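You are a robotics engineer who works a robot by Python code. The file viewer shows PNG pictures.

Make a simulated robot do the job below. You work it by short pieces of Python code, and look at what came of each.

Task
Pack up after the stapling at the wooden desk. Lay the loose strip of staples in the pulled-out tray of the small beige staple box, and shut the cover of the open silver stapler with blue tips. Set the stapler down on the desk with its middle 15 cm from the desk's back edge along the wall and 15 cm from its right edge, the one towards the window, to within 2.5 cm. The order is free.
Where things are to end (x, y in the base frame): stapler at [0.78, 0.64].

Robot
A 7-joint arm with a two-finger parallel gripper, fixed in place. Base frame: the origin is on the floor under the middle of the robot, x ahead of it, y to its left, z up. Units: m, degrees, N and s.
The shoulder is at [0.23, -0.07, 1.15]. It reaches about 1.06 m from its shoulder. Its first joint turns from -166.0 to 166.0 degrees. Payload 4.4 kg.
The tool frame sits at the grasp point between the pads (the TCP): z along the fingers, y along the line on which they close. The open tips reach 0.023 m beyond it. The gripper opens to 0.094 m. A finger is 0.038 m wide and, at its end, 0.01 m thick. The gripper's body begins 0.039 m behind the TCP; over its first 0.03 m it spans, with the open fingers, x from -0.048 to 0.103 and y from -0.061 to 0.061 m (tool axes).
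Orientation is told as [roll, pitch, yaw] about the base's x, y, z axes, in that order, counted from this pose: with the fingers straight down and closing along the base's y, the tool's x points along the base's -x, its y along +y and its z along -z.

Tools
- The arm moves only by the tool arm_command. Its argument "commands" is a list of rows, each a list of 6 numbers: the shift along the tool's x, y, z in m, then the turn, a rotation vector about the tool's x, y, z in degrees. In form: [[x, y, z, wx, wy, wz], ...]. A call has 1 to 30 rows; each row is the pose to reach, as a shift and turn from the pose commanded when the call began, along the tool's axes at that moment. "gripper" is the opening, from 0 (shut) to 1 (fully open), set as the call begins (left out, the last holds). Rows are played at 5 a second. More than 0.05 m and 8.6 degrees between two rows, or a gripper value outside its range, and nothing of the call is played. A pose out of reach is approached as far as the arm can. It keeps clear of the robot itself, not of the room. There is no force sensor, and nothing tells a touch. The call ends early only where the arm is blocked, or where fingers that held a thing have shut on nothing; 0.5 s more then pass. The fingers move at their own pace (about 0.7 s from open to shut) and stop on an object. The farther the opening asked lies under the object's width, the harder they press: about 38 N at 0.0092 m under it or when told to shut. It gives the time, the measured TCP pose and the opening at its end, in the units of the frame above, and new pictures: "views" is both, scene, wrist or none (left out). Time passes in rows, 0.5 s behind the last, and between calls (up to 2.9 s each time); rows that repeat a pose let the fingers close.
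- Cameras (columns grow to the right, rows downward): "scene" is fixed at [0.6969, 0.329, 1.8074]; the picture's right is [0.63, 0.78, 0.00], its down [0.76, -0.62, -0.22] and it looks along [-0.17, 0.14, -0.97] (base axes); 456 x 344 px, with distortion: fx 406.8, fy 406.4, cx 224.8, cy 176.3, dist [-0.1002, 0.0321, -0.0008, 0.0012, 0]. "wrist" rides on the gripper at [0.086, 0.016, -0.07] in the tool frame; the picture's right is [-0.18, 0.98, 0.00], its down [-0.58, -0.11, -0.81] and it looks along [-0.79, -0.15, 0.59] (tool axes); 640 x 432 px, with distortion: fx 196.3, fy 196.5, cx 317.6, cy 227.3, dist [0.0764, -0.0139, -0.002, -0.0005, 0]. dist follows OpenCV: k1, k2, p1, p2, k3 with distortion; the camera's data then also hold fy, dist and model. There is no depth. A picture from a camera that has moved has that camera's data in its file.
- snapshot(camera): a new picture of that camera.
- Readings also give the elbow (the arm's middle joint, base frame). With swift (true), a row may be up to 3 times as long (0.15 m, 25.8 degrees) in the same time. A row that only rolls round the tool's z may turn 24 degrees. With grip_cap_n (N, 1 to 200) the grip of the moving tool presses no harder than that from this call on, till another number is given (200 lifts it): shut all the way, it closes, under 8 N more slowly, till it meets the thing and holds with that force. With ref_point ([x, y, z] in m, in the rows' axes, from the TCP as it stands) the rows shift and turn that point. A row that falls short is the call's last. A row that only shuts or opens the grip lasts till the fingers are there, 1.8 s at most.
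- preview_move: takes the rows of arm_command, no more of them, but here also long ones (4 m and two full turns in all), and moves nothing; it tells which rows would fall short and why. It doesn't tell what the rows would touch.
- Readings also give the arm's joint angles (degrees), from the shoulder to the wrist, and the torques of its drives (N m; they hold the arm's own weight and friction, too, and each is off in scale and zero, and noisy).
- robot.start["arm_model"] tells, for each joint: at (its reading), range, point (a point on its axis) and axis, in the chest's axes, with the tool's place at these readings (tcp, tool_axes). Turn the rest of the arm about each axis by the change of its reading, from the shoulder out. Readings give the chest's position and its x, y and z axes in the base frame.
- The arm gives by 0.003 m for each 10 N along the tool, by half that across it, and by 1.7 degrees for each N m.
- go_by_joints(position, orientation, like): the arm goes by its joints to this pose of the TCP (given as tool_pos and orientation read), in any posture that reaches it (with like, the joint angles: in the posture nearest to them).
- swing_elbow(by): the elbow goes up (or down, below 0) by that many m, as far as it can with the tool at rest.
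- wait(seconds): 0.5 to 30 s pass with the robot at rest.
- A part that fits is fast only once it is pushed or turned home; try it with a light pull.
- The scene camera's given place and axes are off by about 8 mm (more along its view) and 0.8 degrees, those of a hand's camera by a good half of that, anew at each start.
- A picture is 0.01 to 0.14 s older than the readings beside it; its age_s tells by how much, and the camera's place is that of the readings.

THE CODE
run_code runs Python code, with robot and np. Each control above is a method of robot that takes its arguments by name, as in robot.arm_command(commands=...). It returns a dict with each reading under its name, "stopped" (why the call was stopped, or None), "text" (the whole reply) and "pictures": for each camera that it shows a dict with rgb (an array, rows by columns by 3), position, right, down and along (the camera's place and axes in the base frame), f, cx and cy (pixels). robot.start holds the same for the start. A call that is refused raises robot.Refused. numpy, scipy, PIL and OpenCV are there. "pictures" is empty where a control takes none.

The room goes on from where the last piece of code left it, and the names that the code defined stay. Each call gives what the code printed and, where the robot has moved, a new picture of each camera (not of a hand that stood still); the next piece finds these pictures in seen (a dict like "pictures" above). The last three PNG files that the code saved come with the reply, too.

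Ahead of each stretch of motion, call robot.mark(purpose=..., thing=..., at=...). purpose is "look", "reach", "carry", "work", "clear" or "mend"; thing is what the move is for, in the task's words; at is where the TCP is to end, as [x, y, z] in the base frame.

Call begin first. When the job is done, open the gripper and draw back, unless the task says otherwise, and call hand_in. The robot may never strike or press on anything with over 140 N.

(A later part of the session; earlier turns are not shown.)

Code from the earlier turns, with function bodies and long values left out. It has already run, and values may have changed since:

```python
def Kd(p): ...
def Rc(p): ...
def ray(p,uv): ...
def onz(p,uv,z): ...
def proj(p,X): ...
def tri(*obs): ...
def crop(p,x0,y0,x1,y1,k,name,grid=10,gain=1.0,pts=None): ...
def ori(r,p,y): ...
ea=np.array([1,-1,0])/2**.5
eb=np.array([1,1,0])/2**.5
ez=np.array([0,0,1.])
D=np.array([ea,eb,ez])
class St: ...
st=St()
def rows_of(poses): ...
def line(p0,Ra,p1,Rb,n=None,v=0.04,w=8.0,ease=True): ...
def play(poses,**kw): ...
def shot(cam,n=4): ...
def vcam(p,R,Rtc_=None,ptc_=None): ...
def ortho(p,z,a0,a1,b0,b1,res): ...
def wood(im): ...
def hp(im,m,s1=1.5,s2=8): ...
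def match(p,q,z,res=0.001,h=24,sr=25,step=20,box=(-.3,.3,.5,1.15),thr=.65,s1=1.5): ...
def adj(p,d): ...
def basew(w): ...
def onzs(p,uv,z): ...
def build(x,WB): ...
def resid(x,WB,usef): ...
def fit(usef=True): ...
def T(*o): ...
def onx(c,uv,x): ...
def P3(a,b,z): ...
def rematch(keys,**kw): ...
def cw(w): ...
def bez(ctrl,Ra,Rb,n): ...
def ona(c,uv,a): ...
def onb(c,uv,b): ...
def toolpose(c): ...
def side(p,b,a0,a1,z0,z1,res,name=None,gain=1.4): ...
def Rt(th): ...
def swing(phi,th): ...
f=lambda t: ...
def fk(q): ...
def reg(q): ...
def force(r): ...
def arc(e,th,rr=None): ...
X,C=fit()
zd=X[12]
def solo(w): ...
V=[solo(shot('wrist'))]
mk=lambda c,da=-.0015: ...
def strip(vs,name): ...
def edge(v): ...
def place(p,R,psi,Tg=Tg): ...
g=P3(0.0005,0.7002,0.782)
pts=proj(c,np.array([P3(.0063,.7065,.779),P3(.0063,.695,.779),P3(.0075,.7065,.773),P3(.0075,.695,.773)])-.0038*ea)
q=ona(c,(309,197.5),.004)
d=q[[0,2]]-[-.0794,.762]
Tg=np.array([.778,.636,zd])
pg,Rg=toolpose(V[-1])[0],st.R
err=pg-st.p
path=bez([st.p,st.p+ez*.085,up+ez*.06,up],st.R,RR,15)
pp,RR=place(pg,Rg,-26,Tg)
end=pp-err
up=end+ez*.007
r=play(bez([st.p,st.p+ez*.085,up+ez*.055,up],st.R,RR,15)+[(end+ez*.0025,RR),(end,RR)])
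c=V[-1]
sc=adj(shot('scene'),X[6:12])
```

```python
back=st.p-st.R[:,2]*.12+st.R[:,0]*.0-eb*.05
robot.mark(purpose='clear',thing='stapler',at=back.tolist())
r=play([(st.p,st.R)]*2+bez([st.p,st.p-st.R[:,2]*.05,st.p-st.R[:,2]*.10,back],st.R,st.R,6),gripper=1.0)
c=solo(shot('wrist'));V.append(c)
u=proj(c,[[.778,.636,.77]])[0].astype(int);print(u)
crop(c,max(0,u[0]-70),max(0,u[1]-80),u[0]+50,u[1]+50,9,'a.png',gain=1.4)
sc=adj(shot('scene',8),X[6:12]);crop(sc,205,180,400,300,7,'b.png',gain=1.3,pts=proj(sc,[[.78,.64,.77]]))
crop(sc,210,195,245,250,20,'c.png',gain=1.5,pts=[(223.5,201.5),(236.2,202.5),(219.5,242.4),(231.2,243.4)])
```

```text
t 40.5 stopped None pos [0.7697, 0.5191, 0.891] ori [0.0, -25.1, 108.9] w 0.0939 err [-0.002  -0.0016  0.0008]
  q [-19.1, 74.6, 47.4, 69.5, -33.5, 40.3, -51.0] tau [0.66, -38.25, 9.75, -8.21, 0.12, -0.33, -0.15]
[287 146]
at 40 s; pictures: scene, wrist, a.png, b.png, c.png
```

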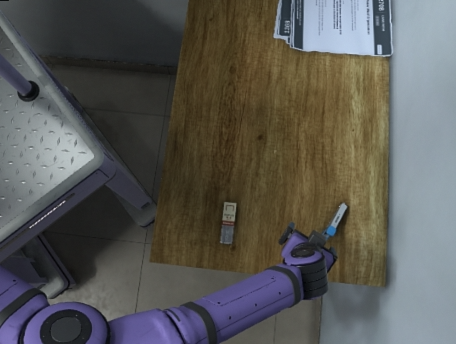

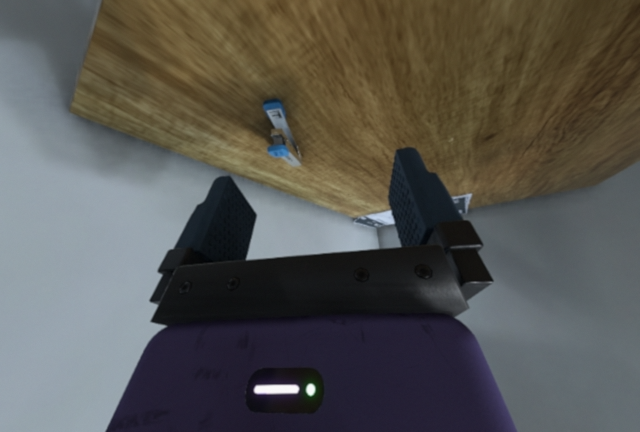

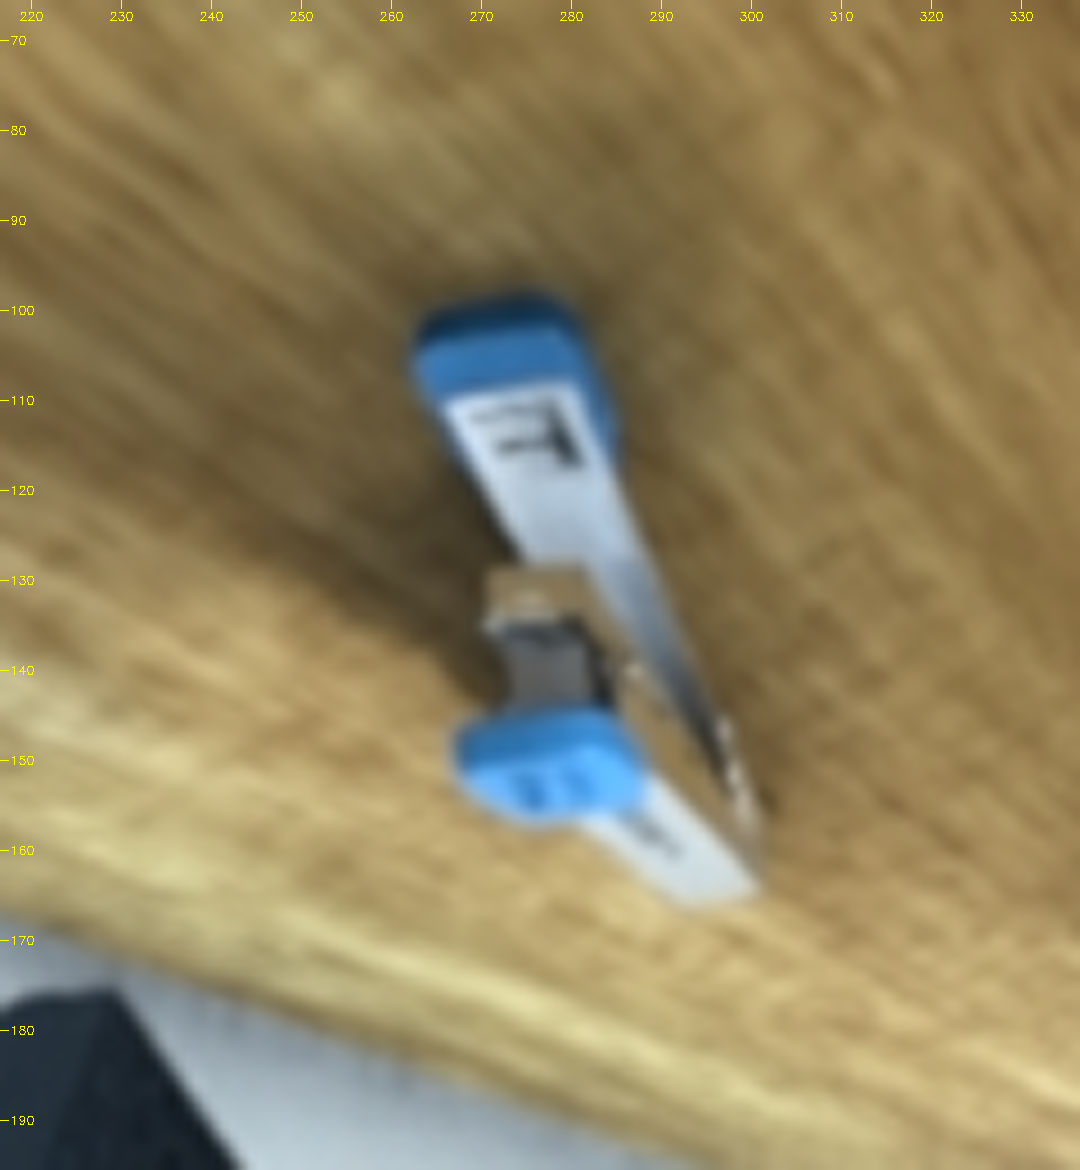

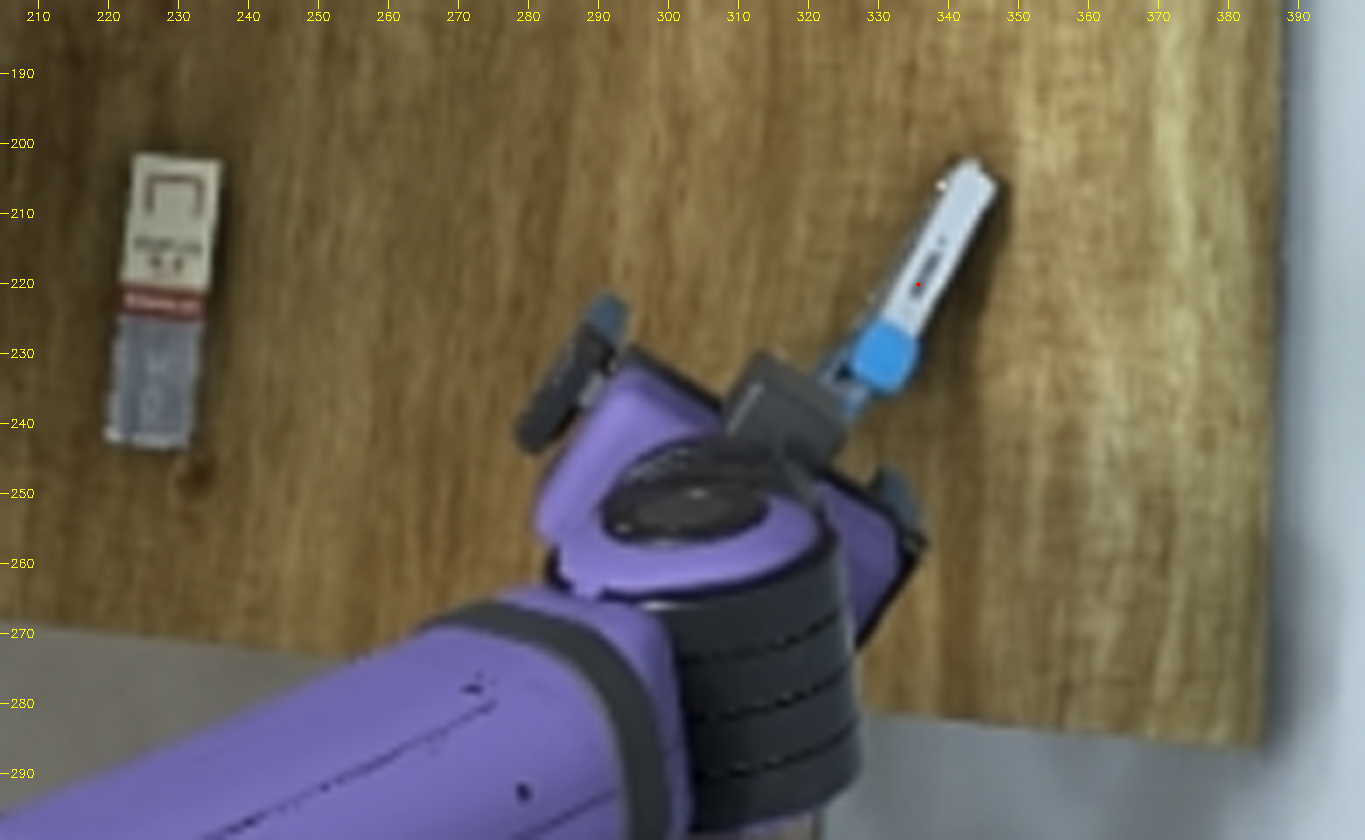

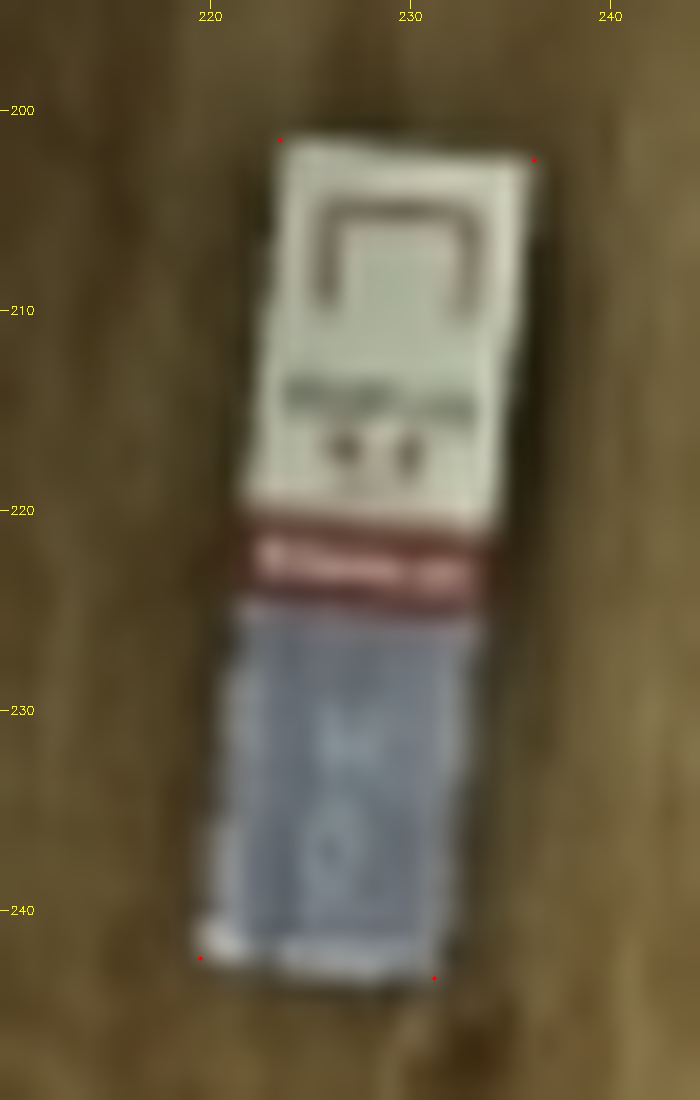

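```python
fr=onz(c,(271.5,98.5),zd);re=onz(sc,(344.5,202.8),.768);m=(fr+re)/2
print(fr,re,'middle',m[:2],'to right edge',0.2525-m@ea,'to back edge',1.146-m@eb,'off',np.linalg.norm(m[:2]-[.78,.64]))
```

```text
[0.7931 0.5885 0.7505] [0.7612 0.6888 0.768 ] middle [0.7772 0.6387] to right edge 0.15455273617628898 to back edge 0.14484068810999462 off 0.003113860995637528
at 40 s; pictures: none, as the robot has not moved
```

Request:
hand_in()

```text
Handed in.
```

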